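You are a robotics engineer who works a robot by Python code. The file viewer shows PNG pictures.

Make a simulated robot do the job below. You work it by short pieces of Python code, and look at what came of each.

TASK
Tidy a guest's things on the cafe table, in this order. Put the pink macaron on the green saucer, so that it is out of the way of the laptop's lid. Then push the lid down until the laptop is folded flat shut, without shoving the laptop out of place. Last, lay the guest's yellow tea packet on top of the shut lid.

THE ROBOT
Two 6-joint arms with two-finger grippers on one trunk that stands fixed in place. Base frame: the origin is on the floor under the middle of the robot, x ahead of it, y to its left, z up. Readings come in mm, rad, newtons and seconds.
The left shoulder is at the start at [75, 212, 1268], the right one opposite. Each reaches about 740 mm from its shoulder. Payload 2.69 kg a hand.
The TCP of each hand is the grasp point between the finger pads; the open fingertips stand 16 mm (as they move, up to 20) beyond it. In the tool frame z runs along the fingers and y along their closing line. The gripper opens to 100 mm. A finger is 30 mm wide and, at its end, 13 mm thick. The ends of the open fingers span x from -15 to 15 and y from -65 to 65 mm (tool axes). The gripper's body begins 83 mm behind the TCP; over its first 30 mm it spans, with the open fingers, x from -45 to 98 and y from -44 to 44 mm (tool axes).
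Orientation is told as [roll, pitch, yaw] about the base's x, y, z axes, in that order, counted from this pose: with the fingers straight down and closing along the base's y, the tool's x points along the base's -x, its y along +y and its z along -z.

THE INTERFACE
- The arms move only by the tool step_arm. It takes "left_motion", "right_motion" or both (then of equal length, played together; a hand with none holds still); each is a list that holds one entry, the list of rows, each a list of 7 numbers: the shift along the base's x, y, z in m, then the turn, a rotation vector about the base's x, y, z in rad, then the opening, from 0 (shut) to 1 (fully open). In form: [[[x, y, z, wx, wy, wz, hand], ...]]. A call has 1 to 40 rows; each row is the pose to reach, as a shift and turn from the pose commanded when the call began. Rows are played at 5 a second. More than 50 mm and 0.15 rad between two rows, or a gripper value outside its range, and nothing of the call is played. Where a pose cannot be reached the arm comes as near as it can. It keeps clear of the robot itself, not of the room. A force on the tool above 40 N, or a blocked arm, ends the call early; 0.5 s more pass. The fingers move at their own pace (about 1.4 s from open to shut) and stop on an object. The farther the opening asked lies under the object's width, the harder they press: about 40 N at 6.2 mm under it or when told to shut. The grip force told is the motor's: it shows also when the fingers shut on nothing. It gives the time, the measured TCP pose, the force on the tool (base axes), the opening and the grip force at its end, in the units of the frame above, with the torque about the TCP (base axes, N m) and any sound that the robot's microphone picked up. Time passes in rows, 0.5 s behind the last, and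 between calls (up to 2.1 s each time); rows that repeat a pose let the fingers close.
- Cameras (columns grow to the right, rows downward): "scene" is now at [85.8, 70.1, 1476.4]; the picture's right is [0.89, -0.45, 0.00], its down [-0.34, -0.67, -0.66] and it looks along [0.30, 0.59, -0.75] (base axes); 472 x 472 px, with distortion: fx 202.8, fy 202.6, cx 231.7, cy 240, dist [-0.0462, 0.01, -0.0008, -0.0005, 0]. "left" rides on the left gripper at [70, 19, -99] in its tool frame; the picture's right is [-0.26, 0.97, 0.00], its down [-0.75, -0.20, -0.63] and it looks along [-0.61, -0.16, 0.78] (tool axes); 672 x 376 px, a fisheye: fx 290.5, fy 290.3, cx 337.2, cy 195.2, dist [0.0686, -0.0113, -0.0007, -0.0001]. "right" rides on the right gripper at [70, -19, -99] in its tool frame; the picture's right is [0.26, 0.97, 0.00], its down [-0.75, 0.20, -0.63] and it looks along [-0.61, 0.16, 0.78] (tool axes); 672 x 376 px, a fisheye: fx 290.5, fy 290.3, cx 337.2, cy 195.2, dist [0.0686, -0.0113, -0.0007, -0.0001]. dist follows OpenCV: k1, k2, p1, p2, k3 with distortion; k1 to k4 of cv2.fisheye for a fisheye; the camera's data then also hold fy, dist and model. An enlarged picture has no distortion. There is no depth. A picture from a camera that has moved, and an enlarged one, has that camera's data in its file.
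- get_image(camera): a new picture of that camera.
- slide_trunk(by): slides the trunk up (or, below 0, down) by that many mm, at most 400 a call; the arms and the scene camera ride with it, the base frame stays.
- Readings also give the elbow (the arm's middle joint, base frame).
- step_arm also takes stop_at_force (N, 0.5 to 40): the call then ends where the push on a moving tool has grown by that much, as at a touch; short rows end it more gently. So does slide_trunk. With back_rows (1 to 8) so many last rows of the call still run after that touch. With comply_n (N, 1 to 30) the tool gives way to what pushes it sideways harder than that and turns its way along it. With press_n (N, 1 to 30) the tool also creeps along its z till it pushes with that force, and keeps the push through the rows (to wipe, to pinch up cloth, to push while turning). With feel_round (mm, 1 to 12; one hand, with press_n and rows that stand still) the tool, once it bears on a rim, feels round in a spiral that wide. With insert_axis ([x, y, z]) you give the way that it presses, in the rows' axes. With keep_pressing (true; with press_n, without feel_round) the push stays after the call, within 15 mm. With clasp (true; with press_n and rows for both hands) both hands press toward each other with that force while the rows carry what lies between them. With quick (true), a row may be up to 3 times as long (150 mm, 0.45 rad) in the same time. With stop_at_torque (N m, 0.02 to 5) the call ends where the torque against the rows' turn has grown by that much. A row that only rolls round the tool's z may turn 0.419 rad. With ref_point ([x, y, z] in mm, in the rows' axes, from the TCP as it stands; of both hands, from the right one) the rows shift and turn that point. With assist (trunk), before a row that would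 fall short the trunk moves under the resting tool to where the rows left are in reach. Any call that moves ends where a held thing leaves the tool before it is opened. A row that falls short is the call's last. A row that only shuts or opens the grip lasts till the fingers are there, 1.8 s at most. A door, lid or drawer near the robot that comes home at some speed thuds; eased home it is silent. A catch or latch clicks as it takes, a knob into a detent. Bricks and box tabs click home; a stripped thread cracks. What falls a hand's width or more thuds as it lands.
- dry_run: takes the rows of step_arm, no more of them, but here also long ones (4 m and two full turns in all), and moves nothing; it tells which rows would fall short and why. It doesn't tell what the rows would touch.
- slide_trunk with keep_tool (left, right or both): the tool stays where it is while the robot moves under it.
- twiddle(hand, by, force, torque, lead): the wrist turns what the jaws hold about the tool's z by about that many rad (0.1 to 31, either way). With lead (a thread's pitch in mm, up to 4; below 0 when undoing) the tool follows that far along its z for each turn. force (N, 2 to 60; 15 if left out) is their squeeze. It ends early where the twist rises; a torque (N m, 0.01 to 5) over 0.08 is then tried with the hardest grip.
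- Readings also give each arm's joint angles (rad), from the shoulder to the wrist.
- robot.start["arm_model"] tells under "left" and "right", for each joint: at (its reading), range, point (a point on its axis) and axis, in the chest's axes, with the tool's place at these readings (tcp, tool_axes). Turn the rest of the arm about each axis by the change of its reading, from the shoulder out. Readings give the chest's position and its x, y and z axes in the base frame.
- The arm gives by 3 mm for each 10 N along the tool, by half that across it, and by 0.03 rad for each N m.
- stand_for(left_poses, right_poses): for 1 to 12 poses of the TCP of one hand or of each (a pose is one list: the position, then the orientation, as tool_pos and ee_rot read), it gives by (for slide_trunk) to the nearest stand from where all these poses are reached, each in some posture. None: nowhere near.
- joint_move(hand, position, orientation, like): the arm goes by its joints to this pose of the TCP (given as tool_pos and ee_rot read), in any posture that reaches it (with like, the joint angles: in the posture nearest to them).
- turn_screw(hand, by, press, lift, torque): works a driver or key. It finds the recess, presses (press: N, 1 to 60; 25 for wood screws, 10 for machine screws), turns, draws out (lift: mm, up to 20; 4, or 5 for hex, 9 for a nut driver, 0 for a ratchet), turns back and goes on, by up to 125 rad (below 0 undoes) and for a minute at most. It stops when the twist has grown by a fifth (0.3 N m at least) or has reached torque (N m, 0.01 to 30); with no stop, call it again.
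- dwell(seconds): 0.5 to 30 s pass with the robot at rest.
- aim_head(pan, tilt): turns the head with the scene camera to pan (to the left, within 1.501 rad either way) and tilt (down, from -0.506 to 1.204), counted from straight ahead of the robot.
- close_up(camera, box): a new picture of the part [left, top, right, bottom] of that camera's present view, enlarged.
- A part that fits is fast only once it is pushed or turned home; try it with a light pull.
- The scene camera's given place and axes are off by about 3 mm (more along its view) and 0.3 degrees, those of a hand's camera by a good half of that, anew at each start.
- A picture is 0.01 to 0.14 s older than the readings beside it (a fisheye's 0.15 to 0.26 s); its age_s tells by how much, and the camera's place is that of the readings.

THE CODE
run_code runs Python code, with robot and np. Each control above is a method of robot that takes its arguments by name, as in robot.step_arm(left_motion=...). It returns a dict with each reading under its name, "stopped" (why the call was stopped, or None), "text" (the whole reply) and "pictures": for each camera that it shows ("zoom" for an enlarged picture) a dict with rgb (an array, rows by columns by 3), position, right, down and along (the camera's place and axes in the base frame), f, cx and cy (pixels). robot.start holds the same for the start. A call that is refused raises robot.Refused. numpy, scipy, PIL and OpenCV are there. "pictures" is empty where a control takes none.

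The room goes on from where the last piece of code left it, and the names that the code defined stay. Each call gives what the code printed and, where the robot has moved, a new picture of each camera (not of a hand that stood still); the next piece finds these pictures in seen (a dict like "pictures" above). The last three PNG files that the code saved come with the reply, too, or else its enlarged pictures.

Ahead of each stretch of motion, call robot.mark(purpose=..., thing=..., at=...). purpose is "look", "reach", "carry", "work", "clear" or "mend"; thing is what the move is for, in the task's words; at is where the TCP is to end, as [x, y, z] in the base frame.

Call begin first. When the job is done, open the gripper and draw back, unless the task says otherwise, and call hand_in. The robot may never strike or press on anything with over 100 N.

Request:
begin()

```text
The code runs in /workdir/runs/start0.
clock: 0.0
left_tool_pos: [246.0, 290.4, 1185.3]
left_ee_rot: [0.0, 0.001, 0.001]
left_ft_force: [-0.7, -0.5, -0.5]
left_moment: [-0.01, 0.04, 0.0]
left_opening: 99.7
left_grasp_force: 0.1
left_joint angles: [0.283, 1.997, 0.0, 2.292, -1.066, 1.501, -2.414]
left_elbow: [93.2, 471.6, 1393.1]
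right_tool_pos: [527.6, 3.4, 1291.4]
right_ee_rot: [0.0, 0.002, -0.001]
right_ft_force: [0.2, -0.1, 0.2]
right_moment: [-0.01, -0.02, -0.01]
right_opening: 99.9
right_grasp_force: 0.0
right_joint angles: [2.014, 0.134, 0.0, 0.082, -2.733, 2.011, -2.8]
right_elbow: [331.8, -115.2, 1418.2]
trunk travel left (down, up): [-825.0, 115.0]
chest position: [-0.3, 0.7, 1267.3]
chest axes: [[1.0, 0.0002, -0.0001], [-0.0002, 1.0, -0.0002], [0.0001, 0.0002, 1.0]]
head pan, tilt: [1.1, 0.846]
at 0 s; pictures: scene, right, left
```

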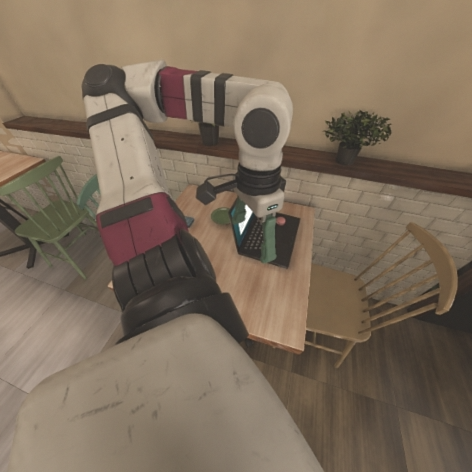

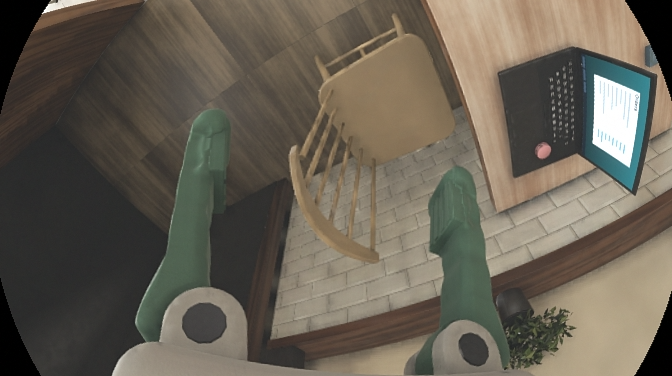

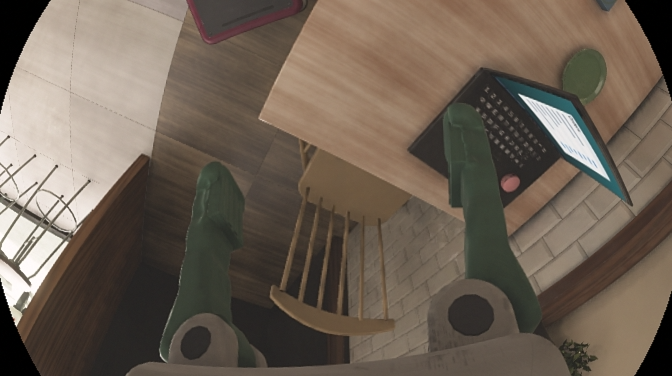

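```python
import cv2, json
from PIL import Image
S=robot.start
print(S.keys())
for k,p in S['pictures'].items():
    print(k,{a:(b if a!='rgb' else b.shape) for a,b in p.items()})
print(S['arm_model'])
z1=robot.close_up(camera='scene',box=[170,170,330,330])
z2=robot.close_up(camera='right',box=[472,20,672,220])
z3=robot.close_up(camera='left',box=[440,0,672,232])
print(z1['text'])
```

```text
dict_keys(['stopped', 'text', 'clock', 'left_tool_pos', 'left_ee_rot', 'left_ft_force', 'left_moment', 'left_opening', 'left_grasp_force', 'left_joint angles', 'left_elbow', 'right_tool_pos', 'right_ee_rot', 'right_ft_force', 'right_moment', 'right_opening', 'right_grasp_force', 'right_joint angles', 'right_elbow', 'trunk travel left (down, up)', 'chest position', 'chest axes', 'head pan, tilt', 'pictures', 'arm_model'])
scene {'position': array([  85.8,   70.1, 1476.4]), 'right': array([ 0.8908, -0.4543,  0.    ]), 'down': array([-0.3403, -0.6672, -0.6626]), 'along': array([ 0.301 ,  0.5903, -0.7489]), 'f': 202.8, 'cx': 231.7, 'cy': 240.0, 'fy': 202.6, 'dist': array([-0.0462,  0.01  , -0.0008, -0.0005,  0.    ]), 'model': 'radial', 'age_s': 0.026, 'rgb': (472, 472, 3)}
right {'position': array([ 457.4,  -15.6, 1388.4]), 'right': array([-2.575e-01,  9.663e-01,  3.000e-04]), 'down': array([0.7509, 0.1999, 0.6295]), 'along': array([ 0.6081,  0.1623, -0.7771]), 'f': 290.5, 'cx': 337.2, 'cy': 195.2, 'fy': 290.3, 'dist': array([ 0.0686, -0.0113, -0.0007, -0.0001]), 'model': 'fisheye', 'age_s': 0.238, 'rgb': (376, 672, 3)}
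left {'position': array([ 175.4,  309.3, 1283. ]), 'right': array([0.2579, 0.9662, 0.001 ]), 'down': array([ 0.7511, -0.2012,  0.6288]), 'along': array([ 0.6078, -0.1614, -0.7776]), 'f': 290.5, 'cx': 337.2, 'cy': 195.2, 'fy': 290.3, 'dist': array([ 0.0686, -0.0113, -0.0007, -0.0001]), 'model': 'fisheye', 'age_s': 0.219, 'rgb': (376, 672, 3)}
{'left': {'at': [0.28344, 1.99666, 0.0, 2.29197, -1.06657, 1.50168, -2.41309], 'range': [[-1.15192, 2.96706], [-0.40143, 2.56563], [0.0, 0.0], [0.03491, 2.51327], [-2.86234, 2.86234], [-2.00713, 2.00713], [-3.00197, 3.00197]], 'point': [[69.8, 147.8, 0.1], [75.1, 211.8, 0.8], [72.1, 290.5, 36.1], [91.5, 471.9, 125.7], [164.2, 439.2, 133.8], [245.4, 290.5, 122.7], [245.5, 290.5, 67.7]], 'axis': [[0.0, -0.9553, -0.2957], [0.9601, -0.0827, 0.2673], [0.0, 0.0, 0.0], [0.2776, 0.4015, -0.8728], [-0.7443, 0.6643, 0.0689], [0.666, 0.746, 0.0013], [-0.001, -0.0009, 1.0]], 'slides': [False, False, False, False, False, False, False], 'tcp': [245.7, 290.7, -82.3], 'tool_axes': [[-1.0, 0.0002, -0.001], [0.0002, 1.0, 0.0009], [0.001, 0.0009, -1.0]]}, 'right': {'at': [2.01376, 0.13404, 0.0, 0.0829, -2.73371, 2.00992, -2.79951], 'range': [[-1.15192, 2.96706], [-0.40143, 2.56563], [0.0, 0.0], [0.03491, 2.51327], [-2.86234, 2.86234], [-2.00713, 2.00713], [-3.00197, 3.00197]], 'point': [[69.8, -148.2, 0.0], [87.0, -204.5, 25.9], [163.9, -180.1, 56.6], [331.5, -115.8, 151.9], [409.5, -99.6, 161.1], [526.8, 2.6, 229.2], [526.8, 2.6, 174.2]], 'axis': [[0.0, -0.9554, 0.2954], [0.4288, -0.2668, -0.8631], [0.0, 0.0, 0.0], [0.1491, -0.9214, 0.359], [0.8525, 0.3038, 0.4255], [-0.3357, 0.942, 0.0001], [0.0003, 0.0002, -1.0]], 'slides': [False, False, False, False, False, False, False], 'tcp': [526.9, 2.6, 24.2], 'tool_axes': [[-1.0, -0.0002, -0.0003], [-0.0002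, 1.0, 0.0002], [0.0003, 0.0002, -1.0]]}}
2.89 times; it has an f, cx and cy of its own
at 0 s; pictures: 002_zoom.png, 003_zoom.png, 004_zoom.png
```

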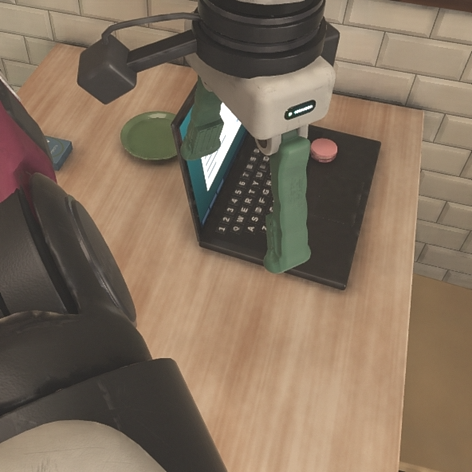

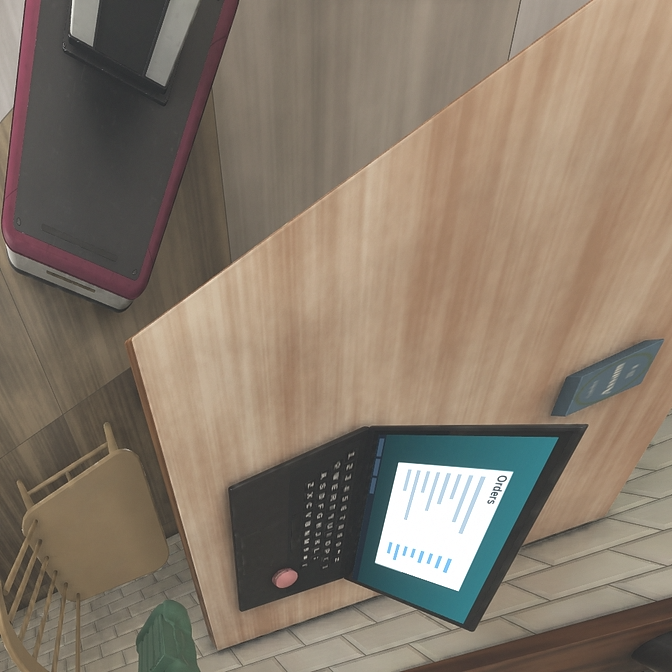

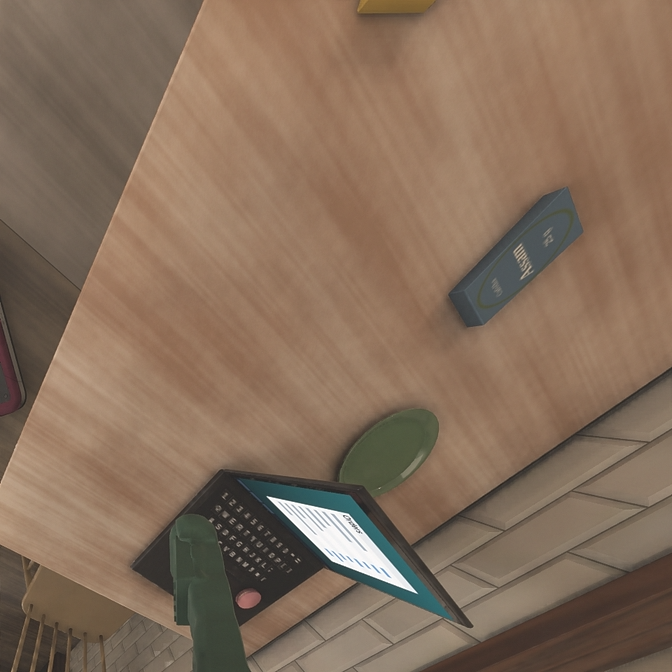

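```python
for z in (z1,z2,z3):
    p=z['pictures']['zoom']; print({a:(b if a!='rgb' else b.shape) for a,b in p.items()})
def ray(p,u,v):
    fx=p['f'];fy=p.get('fy',fx)
    K=np.array([[fx,0,p['cx']],[0,fy,p['cy']],[0,0,1.]])
    pt=np.array([[[u,v]]],float)
    m=p.get('model')
    if m=='fisheye': n=cv2.fisheye.undistortPoints(pt,K,np.array(p['dist'],float))[0,0]
    elif m=='radial': n=cv2.undistortPoints(pt,K,np.array(p['dist'],float))[0,0]
    else: n=np.array([(u-p['cx'])/fx,(v-p['cy'])/fy])
    d=n[0]*np.array(p['right'])+n[1]*np.array(p['down'])+np.array(p['along'])
    return np.array(p['position'],float),d/np.linalg.norm(d)
def proj(p,X):
    X=np.atleast_2d(np.array(X,float))-p['position']
    c=np.stack([X@p['right'],X@p['down'],X@p['along']],1)
    fx=p['f'];fy=p.get('fy',fx)
    K=np.array([[fx,0,p['cx']],[0,fy,p['cy']],[0,0,1.]])
    m=p.get('model')
    if m=='fisheye': return cv2.fisheye.projectPoints(c[None],np.zeros(3),np.zeros(3),K,np.array(p['dist'],float))[0][0]
    if m=='radial': return cv2.projectPoints(c,np.zeros(3),np.zeros(3),K,np.array(p['dist'],float))[0][:,0]
    return np.stack([fx*c[:,0]/c[:,2]+p['cx'],fy*c[:,1]/c[:,2]+p['cy']],1)
def tri(*obs):
    A=np.zeros((3,3));b=np.zeros(3);R=[]
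    for p,u,v in obs:
        o,d=ray(p,u,v);M=np.eye(3)-np.outer(d,d);A+=M;b+=M@o;R.append((o,M))
    X=np.linalg.solve(A,b)
    return X.round(1),[round(float(np.linalg.norm(M@(X-o))),1) for o,M in R]
def onz(p,u,v,z):
    o,d=ray(p,u,v);return (o+d*(z-o[2])/d[2]).round(1)
Z1,Z2,Z3=[z['pictures']['zoom'] for z in (z1,z2,z3)]
print('mac',tri((Z1,323,149),(Z2,285,578),(Z3,248,598)))
print('front near corner',tri((Z1,346,287),(Z2,229,487),(Z3,132,566)))
print('table corner',tri((S['pictures']['scene'],304,347),(Z2,131,341),(S['pictures']['left'],259,118)))
a=robot.close_up(camera='scene',box=[225,195,305,275])['pictures']['zoom']
b=robot.close_up(camera='right',box=[490,35,660,205])['pictures']['zoom']
c=robot.close_up(camera='left',box=[400,40,640,220])['pictures']['zoom']
```

```text
{'position': array([  85.8,   70.1, 1476.4]), 'right': array([ 0.8908, -0.4543,  0.    ]), 'down': array([-0.3403, -0.6672, -0.6626]), 'along': array([ 0.301 ,  0.5903, -0.7489]), 'f': 586.8, 'cx': 181.2, 'cy': 205.6, 'age_s': 0.026, 'rgb': (472, 472, 3)}
{'position': array([ 457.4,  -15.6, 1388.4]), 'right': array([-2.575e-01,  9.663e-01,  3.000e-04]), 'down': array([0.7509, 0.1999, 0.6295]), 'along': array([ 0.6081,  0.1623, -0.7771]), 'f': 294.1, 'cx': 41.1, 'cy': 630.6, 'age_s': 0.238, 'rgb': (672, 672, 3)}
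{'position': array([ 175.4,  309.3, 1283. ]), 'right': array([0.2579, 0.9662, 0.001 ]), 'down': array([ 0.7511, -0.2012,  0.6288]), 'along': array([ 0.6078, -0.1614, -0.7776]), 'f': 285.5, 'cx': 59.7, 'cy': 612.0, 'age_s': 0.219, 'rgb': (672, 672, 3)}
mac (array([632.5, 610.5, 789.4]), [4.9, 0.9, 4.2])
front near corner (array([502.5, 377.1, 769.8]), [6.4, 3.2, 4.0])
table corner (array([362.3, 105.7, 765. ]), [9.7, 4.9, 8.2])
at 0 s; pictures: 005_zoom.png, 006_zoom.png, 007_zoom.png
```

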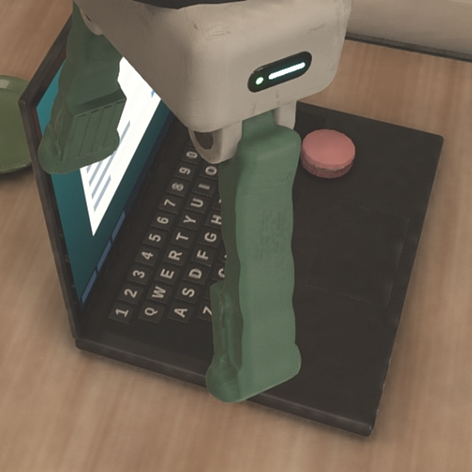

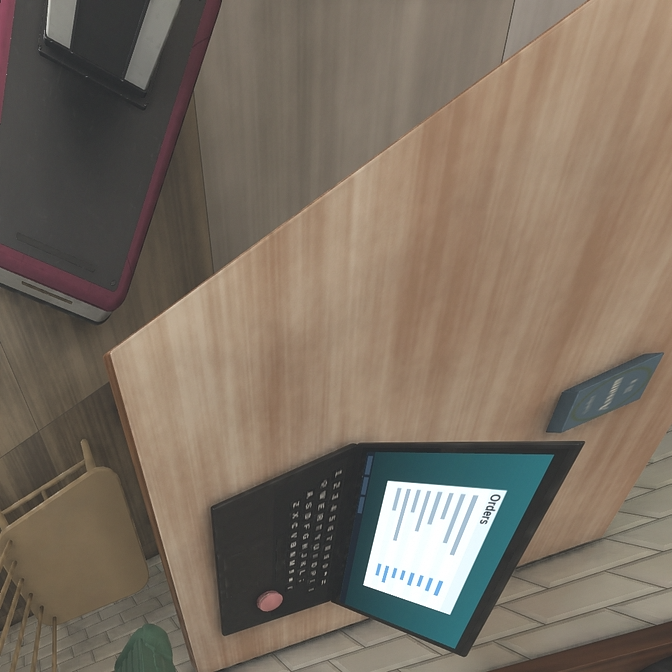

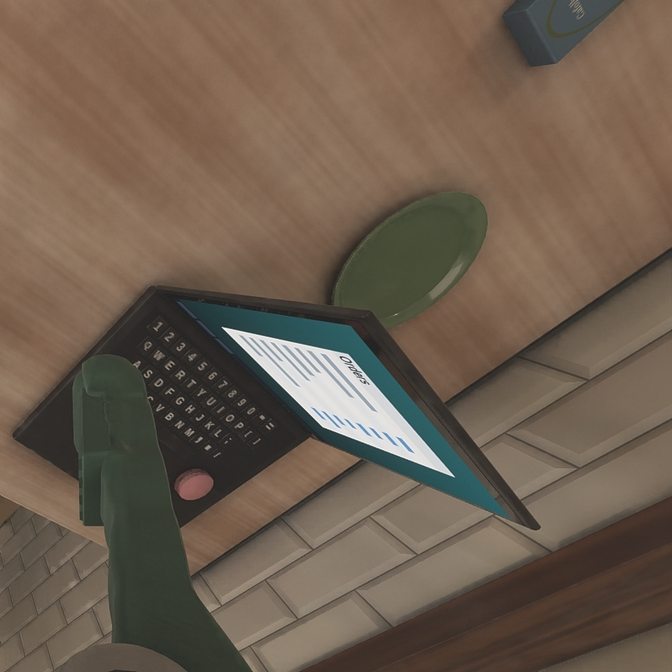

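```python
print('mac top',tri((a,328,148),(b,271,601),(c,196,486)))
print('front near corner top',tri((a,373,425),(b,212,506),(c,12,437)))
print('front far corner top',tri((a,442,137),(b,223,636)))
print('lid top near',tri((a,22,99),(b,584,442),(c,368,313)))
print('lid top far',tri((b,464,657),(c,537,529)))
print('hinge near',tri((a,78,340),(b,354,444),(c,155,287)))
print('hinge far',tri((b,335,603),(c,312,437)))
print('key 1',tri((a,121,313),(b,339,474),(c,158,326)))
print('key Q',tri((a,151,311),(c,147,346)))
print('saucer',tri((Z1,153,135),(c,410,260)), onz(Z1,153,135,765),onz(c,410,260,765))
print('blue',[onz(Z3,u,v,780) for u,v in [(461,291),(482,322),(568,187),(583,230)]])
print('yellow',[onz(Z3,u,v,750) for u,v in [(358,12),(420,13)]])
print('table',[onz(Z1,u,v,755) for u,v in [(424,111),(60,44),(400,470)]],[onz(Z2,u,v,755) for u,v in [(131,341),(590,0),(218,648),(608,513)]])
d=robot.close_up(camera='scene',box=[90,170,250,330])['pictures']['zoom']
e=robot.close_up(camera='left',box=[470,0,672,100])['pictures']['zoom']
f=robot.close_up(camera='right',box=[590,0,672,100])['pictures']['zoom']
```

```text
mac top (array([630.8, 608.9, 795.2]), [4.6, 2.0, 2.7])
front near corner top (array([500.3, 373.6, 778.2]), [7.7, 3.9, 4.5])
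front far corner top (array([750.8, 596.7, 769.8]), [3.2, 3.2])
lid top near (array([329.3, 572.5, 995. ]), [3.4, 0.3, 3.3])
lid top far (array([576.5, 789.5, 992.2]), [1.3, 1.3])
hinge near (array([357.2, 541.2, 772.5]), [3.9, 1.6, 2.8])
hinge far (array([598.3, 754.6, 782.4]), [4.8, 4.8])
key 1 (array([397.8, 546.3, 779.2]), [1.9, 1.7, 3.5])
key Q (array([406.2, 523. , 803.2]), [2.3, 2.3])
saucer (array([363.8, 718. , 850.1]), [1.9, 1.9]) [403.8 806.2 765. ] [398.5 798.2 765. ]
blue [array([218.1, 791.9, 780. ]), array([255.9, 832.7, 780. ]), array([160.4, 855.3, 780. ]), array([198.9, 893.7, 780. ])]
yellow [array([ -2.7, 632.2, 750. ]), array([ 12. , 685.7, 750. ])]
table [array([899.7, 643. , 755. ]), array([ 354.2, 1175.4,  755. ]), array([416.3, 152.9, 755. ])] [array([362.2, 102.7, 755. ]), array([ 15.8, 442.3, 755. ]), array([883.5, 631.2, 755. ]), array([ 341.3, 1182.5,  755. ])]
at 0 s; pictures: 008_zoom.png, 009_zoom.png, 010_zoom.png
```

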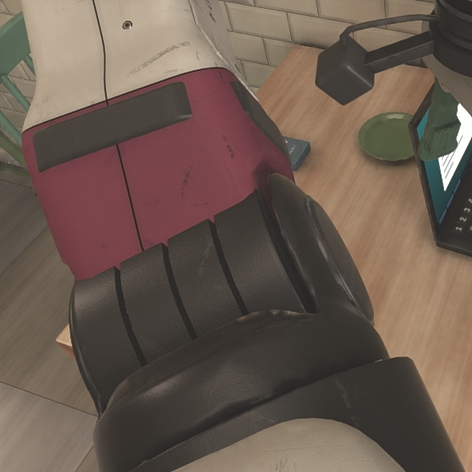

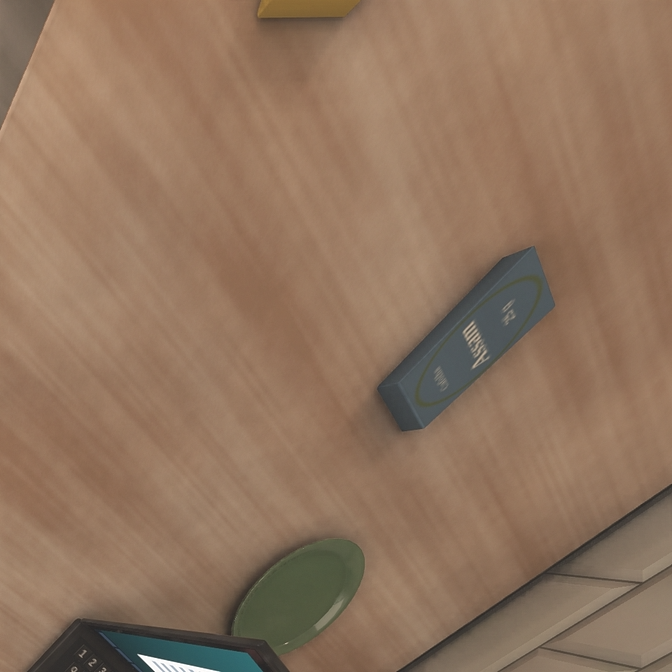

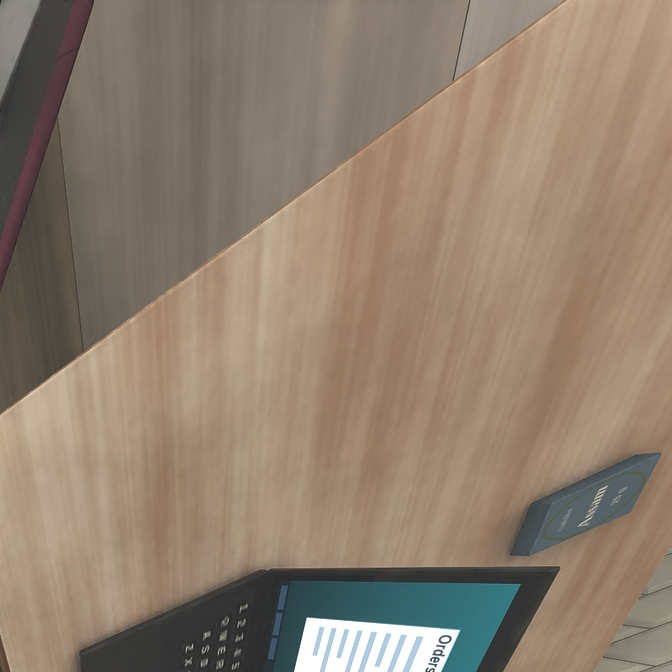

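```python
from scipy.spatial.transform import Rotation as Rot, Slerp
from scipy.optimize import least_squares
AM=S['arm_model']['left']
q0=np.array(AM['at']);PT=np.array(AM['point']);AX=np.array(AM['axis']);RNG=np.array(AM['range'])
TCP0=np.array(AM['tcp']);TA0=np.array(AM['tool_axes']).T
def fk(q,cz):
    R=np.eye(3);t=np.zeros(3);pts=[]
    for i in range(7):
        pts.append(R@PT[i]+t)
        if i==2: continue
        Ri=Rot.from_rotvec(AX[i]/np.linalg.norm(AX[i])*(q[i]-q0[i])).as_matrix()
        t=R@(PT[i]-Ri@PT[i])+t;R=R@Ri
    off=np.array([-0.3,0.7,cz])
    return R@TCP0+t+off,R@TA0,np.array(pts)+off
IDX=[0,1,3,4,5,6]
def ik(p,R,cz,seed):
    def res(x):
        q=np.zeros(7);q[IDX]=x
        P,Rr,_=fk(q,cz)
        return np.r_[P-p,200*Rot.from_matrix(Rr@R.T).as_rotvec()]
    x0=np.clip(np.array(seed)[IDX],RNG[IDX,0]+1e-4,RNG[IDX,1]-1e-4)
    r=least_squares(res,x0,bounds=(RNG[IDX,0],RNG[IDX,1]),max_nfev=60)
    q=np.zeros(7);q[IDX]=r.x
    return q,np.linalg.norm(r.fun)
def allik(p,R,cz,n=20):
    rs=np.random.RandomState(0);out=[]
    for i in range(n):
        q,e=ik(p,R,cz,rs.uniform(RNG[:,0],RNG[:,1]))
        if e<0.5 and not any(np.abs(q-o).max()<0.05 for o in out): out.append(q)
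    return out
RD=np.diag([-1.,1,-1])
def toolR(az,tilt,roll=0):
    # fingers point to azimuth az (deg), tilted from straight down; camera side (x) outward/up
    az,tilt=np.radians([az,tilt])
    h=np.array([np.cos(az),np.sin(az),0]);up=np.array([0,0,1.])
    z=h*np.sin(tilt)-up*np.cos(tilt);x=h*np.cos(tilt)+up*np.sin(tilt)
    return np.stack([x,np.cross(z,x),z],1)@Rot.from_euler('z',roll,degrees=True).as_matrix()
def rpy(R): return Rot.from_matrix(R@RD.T).as_euler('xyz')
def fromrpy(e): return Rot.from_euler('xyz',e).as_matrix()@RD
np.set_printoptions(precision=2,suppress=True,linewidth=160)
print(fk(q0,1267.3))
for name,p,az in (('mac',[630,608,797],36),('sau',[400,800,790],62)):
  for cz in (950,1000,1050):
    for tilt in (45,50,55,60,65):
        sol=allik(np.array(p,float),toolR(az,tilt),cz,8)
        print(name,cz,tilt,[(q[IDX].round(2).tolist(),fk(q,cz)[2][3].round().tolist()) for q in sol])
print('chair',tri((S['pictures']['scene'],410,226),(S['pictures']['right'],377,257),(S['pictures']['left'],394,325)),tri((S['pictures']['scene'],446,310),(S['pictures']['right'],294,150),(S['pictures']['left'],273,291)))
```

```text
(array([ 245.4,  291.4, 1185. ]), array([[-1.,  0.,  0.],
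       [ 0.,  1.,  0.],
       [-0.,  0., -1.]]), array([[  69.5,  148.5, 1267.4],
       [  74.8,  212.5, 1268.1],
       [  71.8,  291.2, 1303.4],
       [  91.2,  472.6, 1393. ],
       [ 163.9,  439.9, 1401.1],
       [ 245.1,  291.2, 1390. ],
       [ 245.2,  291.2, 1335. ]]))
mac 950 45 [([1.11, 0.79, 0.45, 0.3, -0.97, -2.88], [326.0, 366.0, 917.0])]
mac 950 50 [([0.99, 0.99, 0.44, -2.56, 0.84, 0.03], [285.0, 415.0, 919.0]), ([0.94, 0.8, 0.72, 0.29, -0.99, -2.78], [306.0, 379.0, 878.0])]
mac 950 55 [([0.88, 1.0, 0.6, -2.57, 0.81, 0.13], [271.0, 423.0, 897.0]), ([0.85, 0.79, 0.85, 0.24, -0.94, -2.7], [292.0, 384.0, 856.0])]
mac 950 60 [([0.79, 1.0, 0.71, -2.6, 0.74, 0.22], [259.0, 428.0, 882.0]), ([0.77, 0.78, 0.92, 0.18, -0.86, -2.62], [280.0, 387.0, 838.0])]
mac 950 65 [([0.73, 1.0, 0.8, -2.65, 0.67, 0.31], [249.0, 432.0, 870.0]), ([0.71, 0.77, 0.96, 0.09, -0.77, -2.54], [270.0, 388.0, 825.0])]
mac 1000 45 []
mac 1000 50 [([0.97, 0.94, 0.28, -2.52, 0.67, -0.04], [292.0, 406.0, 956.0]), ([0.91, 0.75, 0.6, 0.26, -0.84, -2.77], [306.0, 370.0, 913.0])]
mac 1000 55 [([0.84, 0.94, 0.49, -2.55, 0.65, 0.09], [274.0, 415.0, 931.0]), ([0.81, 0.74, 0.73, 0.2, -0.79, -2.68], [291.0, 375.0, 890.0])]
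mac 1000 60 [([0.76, 0.94, 0.6, -2.6, 0.6, 0.19], [262.0, 419.0, 915.0]), ([0.74, 0.73, 0.8, 0.12, -0.71, -2.59], [279.0, 376.0, 873.0])]
mac 1000 65 [([0.7, 0.93, 0.68, -2.67, 0.52, 0.3], [253.0, 421.0, 903.0]), ([0.69, 0.71, 0.82, 0.01, -0.61, -2.48], [271.0, 376.0, 860.0])]
mac 1050 45 []
mac 1050 50 []
mac 1050 55 [([0.96, 0.85, 0.03, -2.29, 0.33, -0.3], [301.0, 390.0, 990.0]), ([0.85, 0.68, 0.47, 0.16, -0.56, -2.68], [303.0, 359.0, 940.0])]
mac 1050 60 [([0.81, 0.86, 0.32, -2.48, 0.36, -0.0], [278.0, 401.0, 959.0]), ([0.77, 0.67, 0.55, 0.04, -0.49, -2.55], [290.0, 361.0, 920.0])]
mac 1050 65 [([0.74, 0.86, 0.41, -2.58, 0.29, 0.13], [268.0, 404.0, 946.0]), ([0.73, 0.65, 0.54, -0.14, -0.37, -2.37], [282.0, 360.0, 908.0])]
sau 950 45 [([0.72, 1.36, 0.18, -2.23, 0.81, -0.03], [195.0, 477.0, 946.0]), ([0.55, 1.24, 0.72, 0.63, -1.01, -2.62], [192.0, 472.0, 896.0])]
sau 950 50 [([0.48, 1.39, 0.44, -2.18, 0.78, 0.18], [164.0, 487.0, 926.0]), ([0.38, 1.25, 0.88, 0.6, -0.94, -2.45], [164.0, 479.0, 882.0])]
sau 950 55 [([0.34, 1.4, 0.59, -2.2, 0.7, 0.34], [145.0, 491.0, 919.0]), ([0.27, 1.25, 0.98, 0.52, -0.87, -2.3], [146.0, 481.0, 873.0])]
sau 950 60 [([0.25, 1.41, 0.7, -2.29, 0.63, 0.52], [132.0, 493.0, 915.0]), ([0.2, 1.23, 1.03, 0.39, -0.79, -2.17], [134.0, 482.0, 864.0])]
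sau 950 65 [([0.18, 1.42, 0.79, -2.43, 0.57, 0.71], [123.0, 495.0, 913.0]), ([0.14, 1.21, 1.04, 0.24, -0.72, -2.03], [125.0, 480.0, 854.0])]
sau 1000 45 [([0.55, 1.15, 0.6, 0.59, -0.88, -2.63], [201.0, 463.0, 926.0])]
sau 1000 50 [([0.48, 1.3, 0.33, -2.17, 0.64, 0.11], [175.0, 480.0, 953.0]), ([0.38, 1.16, 0.78, 0.53, -0.82, -2.45], [173.0, 468.0, 908.0])]
sau 1000 55 [([0.35, 1.3, 0.49, -2.23, 0.58, 0.3], [155.0, 484.0, 944.0]), ([0.29, 1.14, 0.86, 0.42, -0.75, -2.3], [156.0, 470.0, 897.0])]
sau 1000 60 [([0.27, 1.31, 0.6, -2.35, 0.52, 0.49], [142.0, 486.0, 938.0]), ([0.23, 1.12, 0.9, 0.28, -0.67, -2.16], [145.0, 468.0, 886.0])]
sau 1000 65 [([0.21, 1.31, 0.69, -2.53, 0.48, 0.72], [133.0, 487.0, 934.0]), ([0.19, 1.09, 0.89, 0.1, -0.59, -2.0], [138.0, 465.0, 876.0])]
sau 1050 45 []
sau 1050 50 [([0.48, 1.05, 0.54, 0.47, -0.65, -2.53], [199.0, 451.0, 944.0])]
sau 1050 55 [([0.45, 1.19, 0.23, -2.12, 0.4, 0.05], [182.0, 470.0, 973.0]), ([0.37, 1.04, 0.65, 0.34, -0.59, -2.34], [179.0, 453.0, 928.0])]
sau 1050 60 [([0.36, 1.19, 0.38, -2.3, 0.35, 0.31], [165.0, 473.0, 964.0]), ([0.31, 1.01, 0.67, 0.16, -0.5, -2.15], [168.0, 450.0, 916.0])]
sau 1050 65 [([0.3, 1.19, 0.48, -2.56, 0.31, 0.61], [155.0, 474.0, 959.0]), ([0.28, 0.98, 0.63, -0.09, -0.4, -1.92], [163.0, 447.0, 906.0])]
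chair (array([1052.4,  260.8,  873.9]), [4.0, 3.6, 1.0]) (array([768.3, -22.6, 880.7]), [12.0, 4.4, 8.3])
at 0 s; pictures: none, as the robot has not moved
```

```python
# body spheres of the left arm
def spheres(q,cz,op=100):
    P,R,pts=fk(q,cz)
    out=[]
    def seg(A,B,r,n,name):
        for t in np.linspace(0,1,n): out.append((A+(B-A)*t,r,name))
    fa=pts[5]-pts[4]
    # forearm axis
    Rr=np.eye(3)
    for i in (0,1,3): Rr=Rr@Rot.from_rotvec(AX[i]/np.linalg.norm(AX[i])*(q[i]-q0[i])).as_matrix()
    ax=-Rr@AX[4];end=pts[4]+ax*(fa@ax)
    seg(pts[1],pts[2],62,3,'sh');seg(pts[2],pts[3],52,6,'up');seg(pts[3],pts[4],50,3,'el');seg(pts[4],end,40,7,'fa');seg(end,pts[5],42,3,'wr')
    seg(pts[5],P-R[:,2]*125,47,4,'hand')
    T=lambda x,y,z:P+R@np.array([x,y,z])
    seg(T(0,-15,-105),T(0,15,-105),42,2,'body');seg(T(40,10,-120),T(80,19,-110),26,2,'cam')
    for s in (-1,1): seg(T(0,s*45,-75),T(0,s*(op/2+4),3),15,6,'fing')
    return out
H0=np.array([357,541,775.]);H1=np.array([602,757,775.]);U=(H1-H0)/np.linalg.norm(H1-H0);N=np.array([U[1],-U[0],0]);UP=np.array([0,0,1.])
LW=328;LD=224;ZT=758
def boxd(X,O,A,lo,hi):
    c=A@(X-O);return np.linalg.norm(np.maximum(0,np.maximum(np.array(lo)-c,c-np.array(hi))))
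def clear(q,cz,ang=101,op=100,skip=()):
    an=np.radians(ang);D=N*np.cos(an)+UP*np.sin(an);Bk=-N*np.sin(an)+UP*np.cos(an)
    sp=[s for s in spheres(q,cz,op) if s[2] not in skip]
    dl=min((boxd(X,H0,np.array([U,D,Bk]),[0,0,-4],[LW,LD,6])-r,n) for X,r,n in sp)
    db=min((boxd(X,H0,np.array([U,N,UP]),[0,0,-18],[LW,LD,0])-r,n) for X,r,n in sp)
    dt=min((X[2]-ZT-r,n) for X,r,n in sp)
    return [(round(d),n) for d,n in (dl,db,dt)]
im=cv2.resize(S['pictures']['scene']['rgb'],None,fx=2,fy=2).copy();p=S['pictures']['scene']
for X,r,n in spheres(q0,1267.3):
    uv=proj(p,X)[0]*2;dd=(X-p['position'])@p['along']
    cv2.circle(im,(int(uv[0]),int(uv[1])),int(2*r*p['f']/dd),(255,255,0),1)
Image.fromarray(im).save('model.png')
seedA=np.array([.85,.97,0,.55,-2.55,.7,.1])
for name,pp,azs in (('mac',[626,604,799],(36,45,55)),('sau',[396,797,790],(62,52,42))):
  for cz in (950,975):
    for tilt in (52,56):
      for az in azs:
        q,e=ik(np.array(pp,float),toolR(az,tilt),cz,seedA)
        print(name,cz,tilt,az,q[IDX],round(e,1),clear(q,cz,op=70))
```

```text
mac 950 52 36 [ 0.9   1.01  0.6  -2.56  0.88  0.12] 0.0 [(21, 'fa'), (7, 'fing'), (24, 'fing')]
mac 950 52 45 [ 0.94  0.97  0.63 -2.79  0.95  0.36] 0.0 [(41, 'el'), (7, 'fing'), (24, 'fing')]
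mac 950 52 55 [ 0.96  0.96  0.64 -2.86  1.02  0.51] 17.7 [(45, 'el'), (6, 'fing'), (23, 'fing')]
mac 950 56 36 [ 0.82  1.01  0.7  -2.58  0.83  0.19] 0.0 [(16, 'fa'), (7, 'fing'), (24, 'fing')]
mac 950 56 45 [ 0.87  0.97  0.74 -2.82  0.93  0.44] 0.0 [(38, 'el'), (7, 'fing'), (24, 'fing')]
mac 950 56 55 [ 0.89  0.97  0.73 -2.86  1.    0.55] 21.7 [(40, 'el'), (6, 'fing'), (23, 'fing')]
mac 975 52 36 [ 0.87  0.98  0.57 -2.56  0.81  0.11] 0.0 [(24, 'fa'), (7, 'fing'), (24, 'fing')]
mac 975 52 45 [ 0.91  0.94  0.59 -2.8   0.89  0.37] 0.0 [(45, 'el'), (7, 'fing'), (24, 'fing')]
mac 975 52 55 [ 0.93  0.94  0.6  -2.86  0.95  0.52] 18.6 [(48, 'el'), (6, 'fing'), (23, 'fing')]
mac 975 56 36 [ 0.8   0.98  0.67 -2.58  0.77  0.19] 0.0 [(19, 'fa'), (7, 'fing'), (24, 'fing')]
mac 975 56 45 [ 0.85  0.94  0.7  -2.84  0.87  0.45] 0.0 [(42, 'el'), (7, 'fing'), (24, 'fing')]
mac 975 56 55 [ 0.87  0.95  0.69 -2.86  0.93  0.55] 23.1 [(43, 'el'), (6, 'fing'), (23, 'fing')]
sau 950 52 62 [ 0.36  1.41  0.57 -2.17  0.76  0.3 ] 0.0 [(28, 'hand'), (105, 'body'), (15, 'fing')]
sau 950 52 52 [ 0.3   1.41  0.49 -1.81  0.67 -0.11] 0.0 [(54, 'hand'), (110, 'fing'), (15, 'fing')]
sau 950 52 42 [ 0.34  1.38  0.33 -1.47  0.7  -0.6 ] 0.0 [(82, 'hand'), (113, 'fing'), (15, 'fing')]
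sau 950 56 62 [ 0.27  1.42  0.66 -2.21  0.69  0.43] 0.0 [(27, 'hand'), (100, 'body'), (15, 'fing')]
sau 950 56 52 [ 0.19  1.42  0.58 -1.79  0.57 -0.02] 0.0 [(55, 'hand'), (109, 'fing'), (15, 'fing')]
sau 950 56 42 [ 0.21  1.38  0.44 -1.37  0.59 -0.57] 0.0 [(84, 'hand'), (113, 'fing'), (15, 'fing')]
sau 975 52 62 [ 0.35  1.37  0.54 -2.18  0.7   0.29] 0.0 [(28, 'hand'), (105, 'body'), (15, 'fing')]
sau 975 52 52 [ 0.3   1.36  0.45 -1.8   0.62 -0.15] 0.0 [(54, 'hand'), (110, 'fing'), (15, 'fing')]
sau 975 52 42 [ 0.35  1.33  0.27 -1.44  0.66 -0.68] 0.0 [(82, 'hand'), (113, 'fing'), (15, 'fing')]
sau 975 56 62 [ 0.27  1.37  0.63 -2.23  0.64  0.42] 0.0 [(27, 'hand'), (100, 'body'), (15, 'fing')]
sau 975 56 52 [ 0.2   1.36  0.54 -1.79  0.53 -0.06] 0.0 [(55, 'hand'), (109, 'fing'), (15, 'fing')]
sau 975 56 42 [ 0.23  1.32  0.4  -1.33  0.55 -0.65] 0.0 [(84, 'hand'), (113, 'fing'), (15, 'fing')]
at 0 s; pictures: model.png
```

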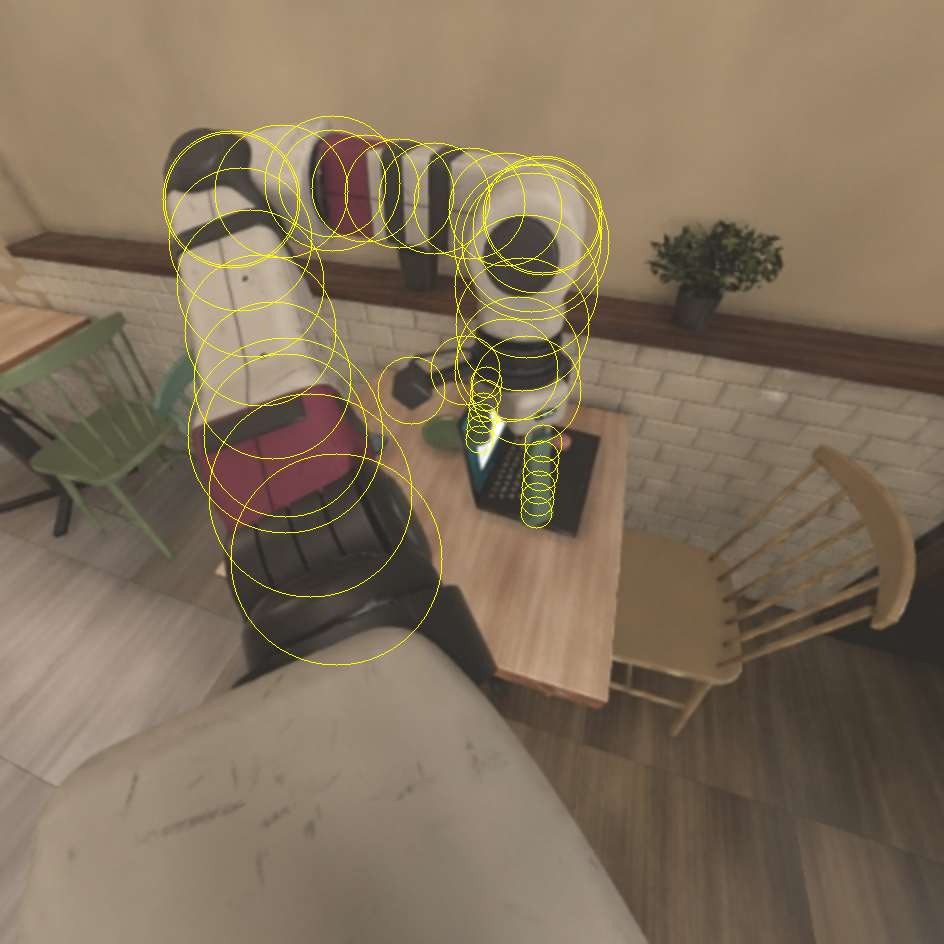

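```python
CMD={'p':np.array(S['left_tool_pos'],float),'R':RD.copy(),'g':1.0}
LAST=S
def ease(n):
    t=np.arange(1,n+1)/n
    a=0.25
    v=1/(1-a)
    return np.where(t<a,v*t*t/(2*a),np.where(t>1-a,1-v*(1-t)**2/(2*a),v*(t-a/2)))
def resample(poses,dp=35,dr=0.125,nmin=3):
    # poses: dense list of (p,R); returns eased rows
    c=[0]
    for (p0,R0),(p1,R1) in zip(poses,poses[1:]):
        c.append(c[-1]+max(1e-6,np.linalg.norm(p1-p0)/dp,Rot.from_matrix(R1@R0.T).magnitude()/dr))
    c=np.array(c);n=max(nmin,int(np.ceil(c[-1]/0.75)))
    s=np.minimum(ease(n)*c[-1],c[-1]);P=np.array([p for p,_ in poses]);sl=Slerp(c,Rot.from_matrix([R for _,R in poses]))
    return [(np.array([np.interp(x,c,P[:,k]) for k in range(3)]),sl(x).as_matrix()) for x in s]
def rows_of(path,g=None):
    n=len(path)
    if g is None: g=CMD['g']
    gs=np.full(n,g) if np.isscalar(g) else g
    return [[*((p-CMD['p'])/1000).tolist(),*Rot.from_matrix(R@CMD['R'].T).as_rotvec().tolist(),float(x)] for (p,R),x in zip(path,gs)]
def show(r):
    print({k:r.get(k) for k in ('stopped','clock','left_tool_pos','left_ee_rot','left_ft_force','left_moment','left_opening','left_grasp_force','left_joint angles','chest position')})
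def go(path,g=None,**kw):
    global LAST
    rows=rows_of(path,g)
    r=robot.step_arm(left_motion=[rows],**kw);LAST=r
    CMD['p'],CMD['R'],CMD['g']=path[-1][0].copy(),path[-1][1].copy(),rows[-1][6]
    if r['stopped']: CMD['p']=np.array(r['left_tool_pos'],float);CMD['R']=fromrpy(r['left_ee_rot'])
    print(r['text'] if r['stopped'] or 'sound' in r['text'] else '',end='');show(r);return r
def check(path,cz=None,q=None,every=1,**kw):
    q=np.array(LAST['left_joint angles']) if q is None else q;cz=cz or LAST['chest position'][2]
    for i,(p,R) in enumerate(path):
        q,e=ik(p,R,cz,q)
        if i%every==0 or i==len(path)-1: print(i,p.round(),q[IDX],round(e,1),clear(q,cz,**kw))
    return q
def line(p1,R1,p0=None,R0=None,n=20):
    p0=CMD['p'] if p0 is None else p0;R0=CMD['R'] if R0 is None else R0
    sl=Slerp([0,1],Rot.from_matrix([R0,R1]))
    return [(p0+(np.array(p1,float)-p0)*t,sl(t).as_matrix()) for t in np.linspace(0,1,n)]
Rm=toolR(43,52);pre=np.array([612,590,1160.])
qp,e=ik(pre,Rm,1267.3,seedA);print(qp,e)
dense=[fk(q0+(qp-q0)*t,1267.3)[:2] for t in np.linspace(0,1,60)]
# straight TCP line, orientation as the joints give it
dense=[(CMD['p']+(pre-CMD['p'])*t,Rot.from_matrix(R).as_matrix()) for t,(p,R) in zip(np.linspace(0,1,60),dense)]
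path=resample(dense,dr=0.14);print(len(path));check(path,every=2)
print(robot.dry_run(left_motion=[rows_of(path,0.75)])['text'])
for cz in (1200,1100,1050,1000,967): print(cz,clear(qp,cz))
```

```text
[ 0.89  1.04  0.    0.87 -2.72  1.14  0.38] 4.133141977621633e-13
38
0 [ 247.  291. 1185.] [ 0.28  2.01  2.29 -1.06  1.49 -2.41] 0.0 [(290, 'fing'), (444, 'fing'), (409, 'fing')]
2 [ 252.  295. 1185.] [ 0.39  1.85  2.29 -1.13  1.63 -2.29] 0.0 [(286, 'fing'), (442, 'fing'), (409, 'fing')]
4 [ 261.  303. 1184.] [ 0.44  1.77  2.27 -1.2   1.69 -2.17] 6.3 [(280, 'fing'), (438, 'fing'), (408, 'fing')]
6 [ 276.  315. 1183.] [ 0.41  1.8   2.25 -1.26  1.63 -2.07] 15.8 [(272, 'fing'), (431, 'fing'), (406, 'fing')]
8 [ 296.  331. 1182.] [ 0.36  1.84  2.22 -1.34  1.53 -1.91] 26.6 [(262, 'fing'), (421, 'fing'), (402, 'fing')]
10 [ 319.  350. 1180.] [ 0.3   1.88  2.18 -1.43  1.41 -1.7 ] 36.4 [(249, 'fing'), (406, 'fing'), (395, 'fing')]
12 [ 342.  369. 1179.] [ 0.22  1.92  2.15 -1.53  1.27 -1.47] 42.5 [(236, 'fing'), (389, 'fing'), (384, 'fing')]
14 [ 365.  388. 1177.] [ 0.14  1.95  2.11 -1.63  1.12 -1.19] 44.4 [(223, 'fing'), (372, 'fing'), (373, 'fing')]
16 [ 389.  407. 1175.] [ 0.04  1.99  2.07 -1.75  0.96 -0.89] 41.6 [(213, 'fing'), (355, 'fing'), (362, 'fing')]
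18 [ 413.  427. 1174.] [-0.06  2.03  2.01 -1.86  0.81 -0.57] 33.8 [(206, 'fing'), (341, 'fing'), (354, 'fing')]
20 [ 437.  447. 1172.] [-0.14  2.05  1.94 -1.95  0.67 -0.26] 21.1 [(205, 'fing'), (336, 'fing'), (352, 'fing')]
22 [ 462.  467. 1170.] [-0.2   2.05  1.85 -1.99  0.57 -0.01] 4.1 [(208, 'fing'), (339, 'fing'), (356, 'fing')]
24 [ 488.  489. 1169.] [ 0.12  1.65  1.77 -2.1   0.92 -0.06] 0.0 [(220, 'fing'), (343, 'fing'), (360, 'fing')]
26 [ 515.  511. 1167.] [ 0.3   1.45  1.64 -2.24  1.08  0.05] 0.0 [(220, 'fing'), (348, 'fing'), (365, 'fing')]
28 [ 543.  534. 1165.] [ 0.46  1.3   1.48 -2.37  1.17  0.16] 0.0 [(207, 'fing'), (354, 'fing'), (371, 'fing')]
30 [ 569.  555. 1163.] [ 0.6   1.19  1.3  -2.5   1.21  0.25] 0.0 [(197, 'fing'), (360, 'fing'), (377, 'fing')]
32 [ 589.  571. 1162.] [ 0.73  1.12  1.13 -2.6   1.2   0.32] 0.0 [(191, 'fing'), (364, 'fing'), (381, 'fing')]
34 [ 604.  583. 1161.] [ 0.83  1.07  0.97 -2.67  1.17  0.36] 0.0 [(187, 'fing'), (367, 'fing'), (384, 'fing')]
36 [ 611.  589. 1160.] [ 0.88  1.04  0.88 -2.71  1.15  0.38] 0.0 [(185, 'fing'), (368, 'fing'), (385, 'fing')]
37 [ 612.  590. 1160.] [ 0.89  1.04  0.87 -2.72  1.14  0.38] 0.0 [(185, 'fing'), (368, 'fing'), (385, 'fing')]
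left hand would fall short: row 4, 5, 6, 7, 8, 9, 10, 11, 12, 13, 14, 15, 16, 17, 18, 19, 20, 21, 22, 23, 24, 25, 26, 27, 28, 29 (row 4: the arm can't take that pose from this posture; short by 4.0 mm and 0.035 rad; another posture of the arm reaches the last pose; with assist the robot looks for a place from which the rows are in reach)
1200 [(136, 'fing'), (301, 'fing'), (318, 'fing')]
1100 [(71, 'el'), (201, 'fing'), (218, 'fing')]
1050 [(48, 'el'), (151, 'fing'), (168, 'fing')]
1000 [(41, 'el'), (101, 'fing'), (118, 'fing')]
967 [(36, 'el'), (68, 'fing'), (85, 'fing')]
at 0 s; pictures: scene
```

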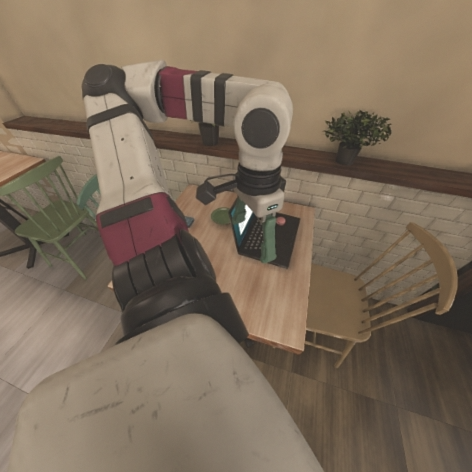

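```python
dense=[fk(q0+(qp-q0)*t,1267.3)[:2] for t in np.linspace(0,1,60)]
d0=CMD['p']-dense[0][0]
dense=[(p+d0*(1-t),Rot.from_matrix(R).as_matrix()) for t,(p,R) in zip(np.linspace(0,1,60),dense)]
path=resample(dense,dp=45,dr=0.145);print(len(path));check(path,every=2)
print(robot.dry_run(left_motion=[rows_of(path,0.75)])['text'])
```

```text
36
0 [ 247.  291. 1185.] [ 0.27  2.02  2.29 -1.06  1.47 -2.42] 0.0 [(290, 'fing'), (444, 'fing'), (409, 'fing')]
2 [ 258.  293. 1187.] [ 0.28  2.01  2.27 -1.08  1.47 -2.38] 0.0 [(286, 'fing'), (442, 'fing'), (410, 'fing')]
4 [ 278.  299. 1190.] [ 0.29  1.98  2.22 -1.13  1.45 -2.3 ] 0.0 [(281, 'fing'), (438, 'fing'), (413, 'fing')]
6 [ 309.  309. 1197.] [ 0.31  1.95  2.16 -1.2   1.42 -2.17] 0.0 [(274, 'fing'), (432, 'fing'), (416, 'fing')]
8 [ 346.  324. 1208.] [ 0.31  1.94  2.08 -1.27  1.35 -2.02] 0.0 [(268, 'fing'), (427, 'fing'), (421, 'fing')]
10 [ 386.  344. 1221.] [ 0.24  1.99  1.98 -1.3   1.19 -1.86] 0.0 [(264, 'fing'), (424, 'fing'), (427, 'fing')]
12 [ 422.  367. 1235.] [ 0.13  2.07  1.87 -1.28  0.99 -1.69] 0.0 [(265, 'fing'), (423, 'fing'), (433, 'fing')]
14 [ 454.  393. 1247.] [ 0.01  2.15  1.77 -1.22  0.8  -1.52] 0.0 [(269, 'fing'), (424, 'fing'), (438, 'fing')]
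16 [ 482.  421. 1256.] [-0.13  2.23  1.66 -1.14  0.62 -1.34] 0.0 [(275, 'fing'), (426, 'fing'), (443, 'fing')]
18 [ 507.  451. 1262.] [-0.28  2.3   1.55 -1.02  0.47 -1.17] 0.0 [(283, 'fing'), (430, 'fing'), (447, 'fing')]
20 [ 529.  481. 1263.] [-0.43  2.36  1.45 -0.86  0.34 -1.02] 0.0 [(289, 'fing'), (431, 'fing'), (448, 'fing')]
22 [ 548.  510. 1258.] [-0.6   2.42  1.35 -0.64  0.24 -0.9 ] 0.0 [(292, 'fing'), (430, 'fing'), (447, 'fing')]
24 [ 566.  537. 1246.] [-0.77  2.49  1.25 -0.35  0.16 -0.82] 0.0 [(292, 'fing'), (425, 'fing'), (442, 'fing')]
26 [ 582.  561. 1228.] [-0.94  2.57  1.16 -0.04  0.11 -0.75] 0.0 [(267, 'fing'), (415, 'fing'), (432, 'fing')]
28 [ 594.  577. 1205.] [-1.01  2.57  1.2   0.19  0.03 -0.71] 19.0 [(233, 'fing'), (406, 'fing'), (423, 'fing')]
30 [ 603.  585. 1185.] [-1.04  2.57  1.19  0.17  0.01 -0.5 ] 35.9 [(207, 'fing'), (398, 'fing'), (415, 'fing')]
32 [ 609.  589. 1169.] [-1.07  2.57  1.2   0.15 -0.   -0.35] 47.9 [(190, 'fing'), (391, 'fing'), (408, 'fing')]
34 [ 612.  590. 1161.] [-1.08  2.57  1.2   0.14 -0.01 -0.28] 54.2 [(181, 'fing'), (383, 'fing'), (400, 'fing')]
35 [ 612.  590. 1160.] [-1.08  2.57  1.2   0.14 -0.01 -0.27] 55.0 [(180, 'fing'), (382, 'fing'), (399, 'fing')]
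left hand would fall short: row 27 (row 27: joint 3 at its end (1 is at the shoulder); short by 15.0 mm and 4.8 rad; another posture of the arm reaches the last pose; with assist the robot looks for a place from which the rows are in reach)
at 0 s; pictures: scene
```

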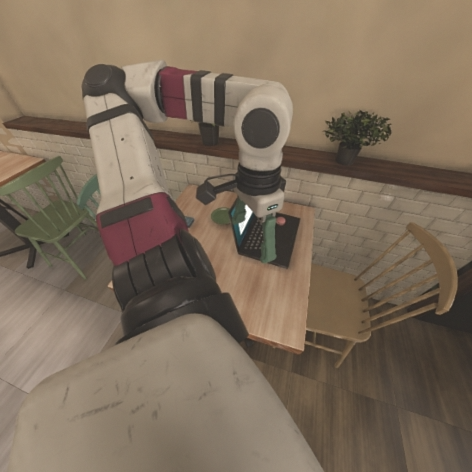

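```python
robot.mark(purpose='reach',thing='pink macaron',at=[612,590,860])
r=robot.joint_move(hand='left',position=pre.tolist(),orientation=rpy(Rm).tolist(),like=qp.tolist());LAST=r
print(r['text']);CMD['p']=pre.copy();CMD['R']=Rm.copy();print(rpy(Rm))
s1=robot.close_up(camera='scene',box=[90,160,330,360])['pictures']['zoom']
s2=robot.close_up(camera='scene',box=[200,180,310,280])['pictures']['zoom']
```

```text
clock: 3.2
left_tool_pos: [611.8, 590.6, 1159.1]
left_ee_rot: [-0.003, 0.908, -2.391]
left_ft_force: [0.2, -0.1, -0.2]
left_moment: [-0.02, 0.02, -0.02]
left_opening: 99.7
left_grasp_force: 0.1
left_joint angles: [0.887, 1.044, 0.0, 0.874, -2.716, 1.143, 0.384]
left_elbow: [265.8, 430.4, 1224.2]
right_tool_pos: [527.9, 3.4, 1291.2]
right_ee_rot: [0.0, 0.002, -0.001]
right_ft_force: [-0.4, 0.7, -0.3]
right_moment: [-0.01, 0.0, -0.04]
right_opening: 99.9
right_grasp_force: 0.2
right_joint angles: [2.005, 0.134, 0.0, 0.101, -2.733, 2.019, -2.794]
right_elbow: [334.9, -117.0, 1419.2]
trunk travel left (down, up): [-825.0, 115.0]
chest position: [-0.1, 0.8, 1267.1]
chest axes: [[1.0, -0.0001, -0.0003], [0.0001, 1.0, -0.0002], [0.0003, 0.0002, 1.0]]
head pan, tilt: [1.1, 0.846]
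[ 0.    0.91 -2.39]
at 3 s; pictures: scene, left, 016_zoom.png, 017_zoom.png
```

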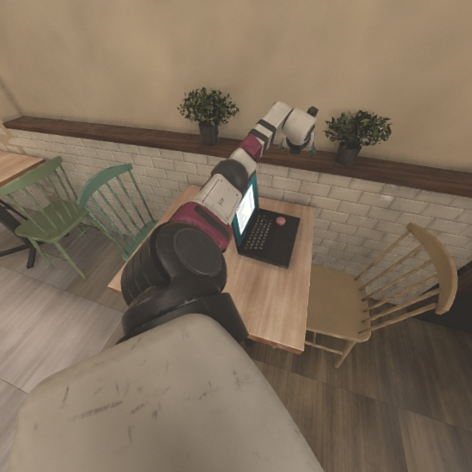

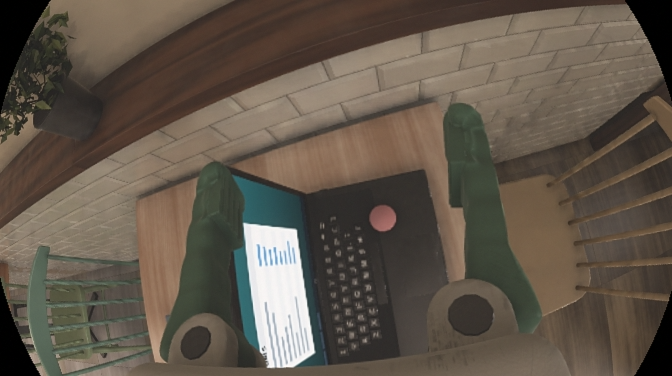

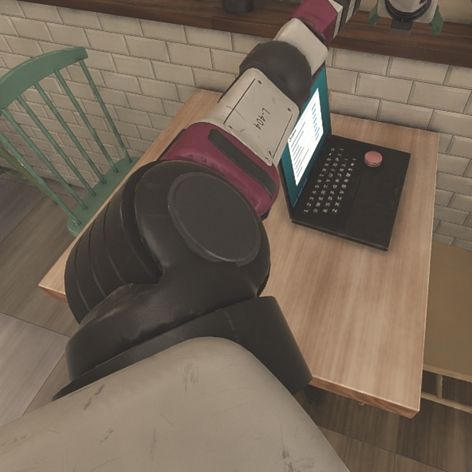

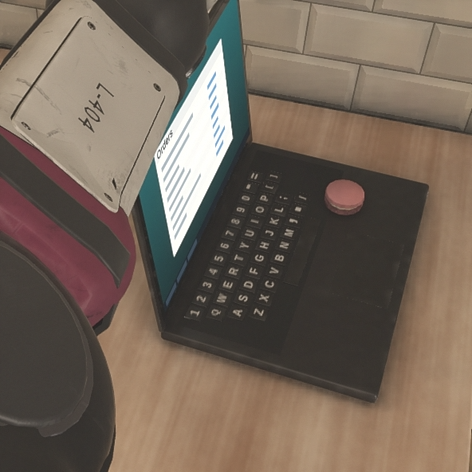

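```python
L1=seen['left'];SC1=seen['scene']
l1=robot.close_up(camera='left',box=[225,140,455,370])['pictures']['zoom']
l2=robot.close_up(camera='left',box=[345,180,420,255])['pictures']['zoom']
r1=robot.close_up(camera='right',box=[495,95,595,195])['pictures']['zoom']
```

```text
at 3 s; pictures: 019_zoom.png, 020_zoom.png, 021_zoom.png
```

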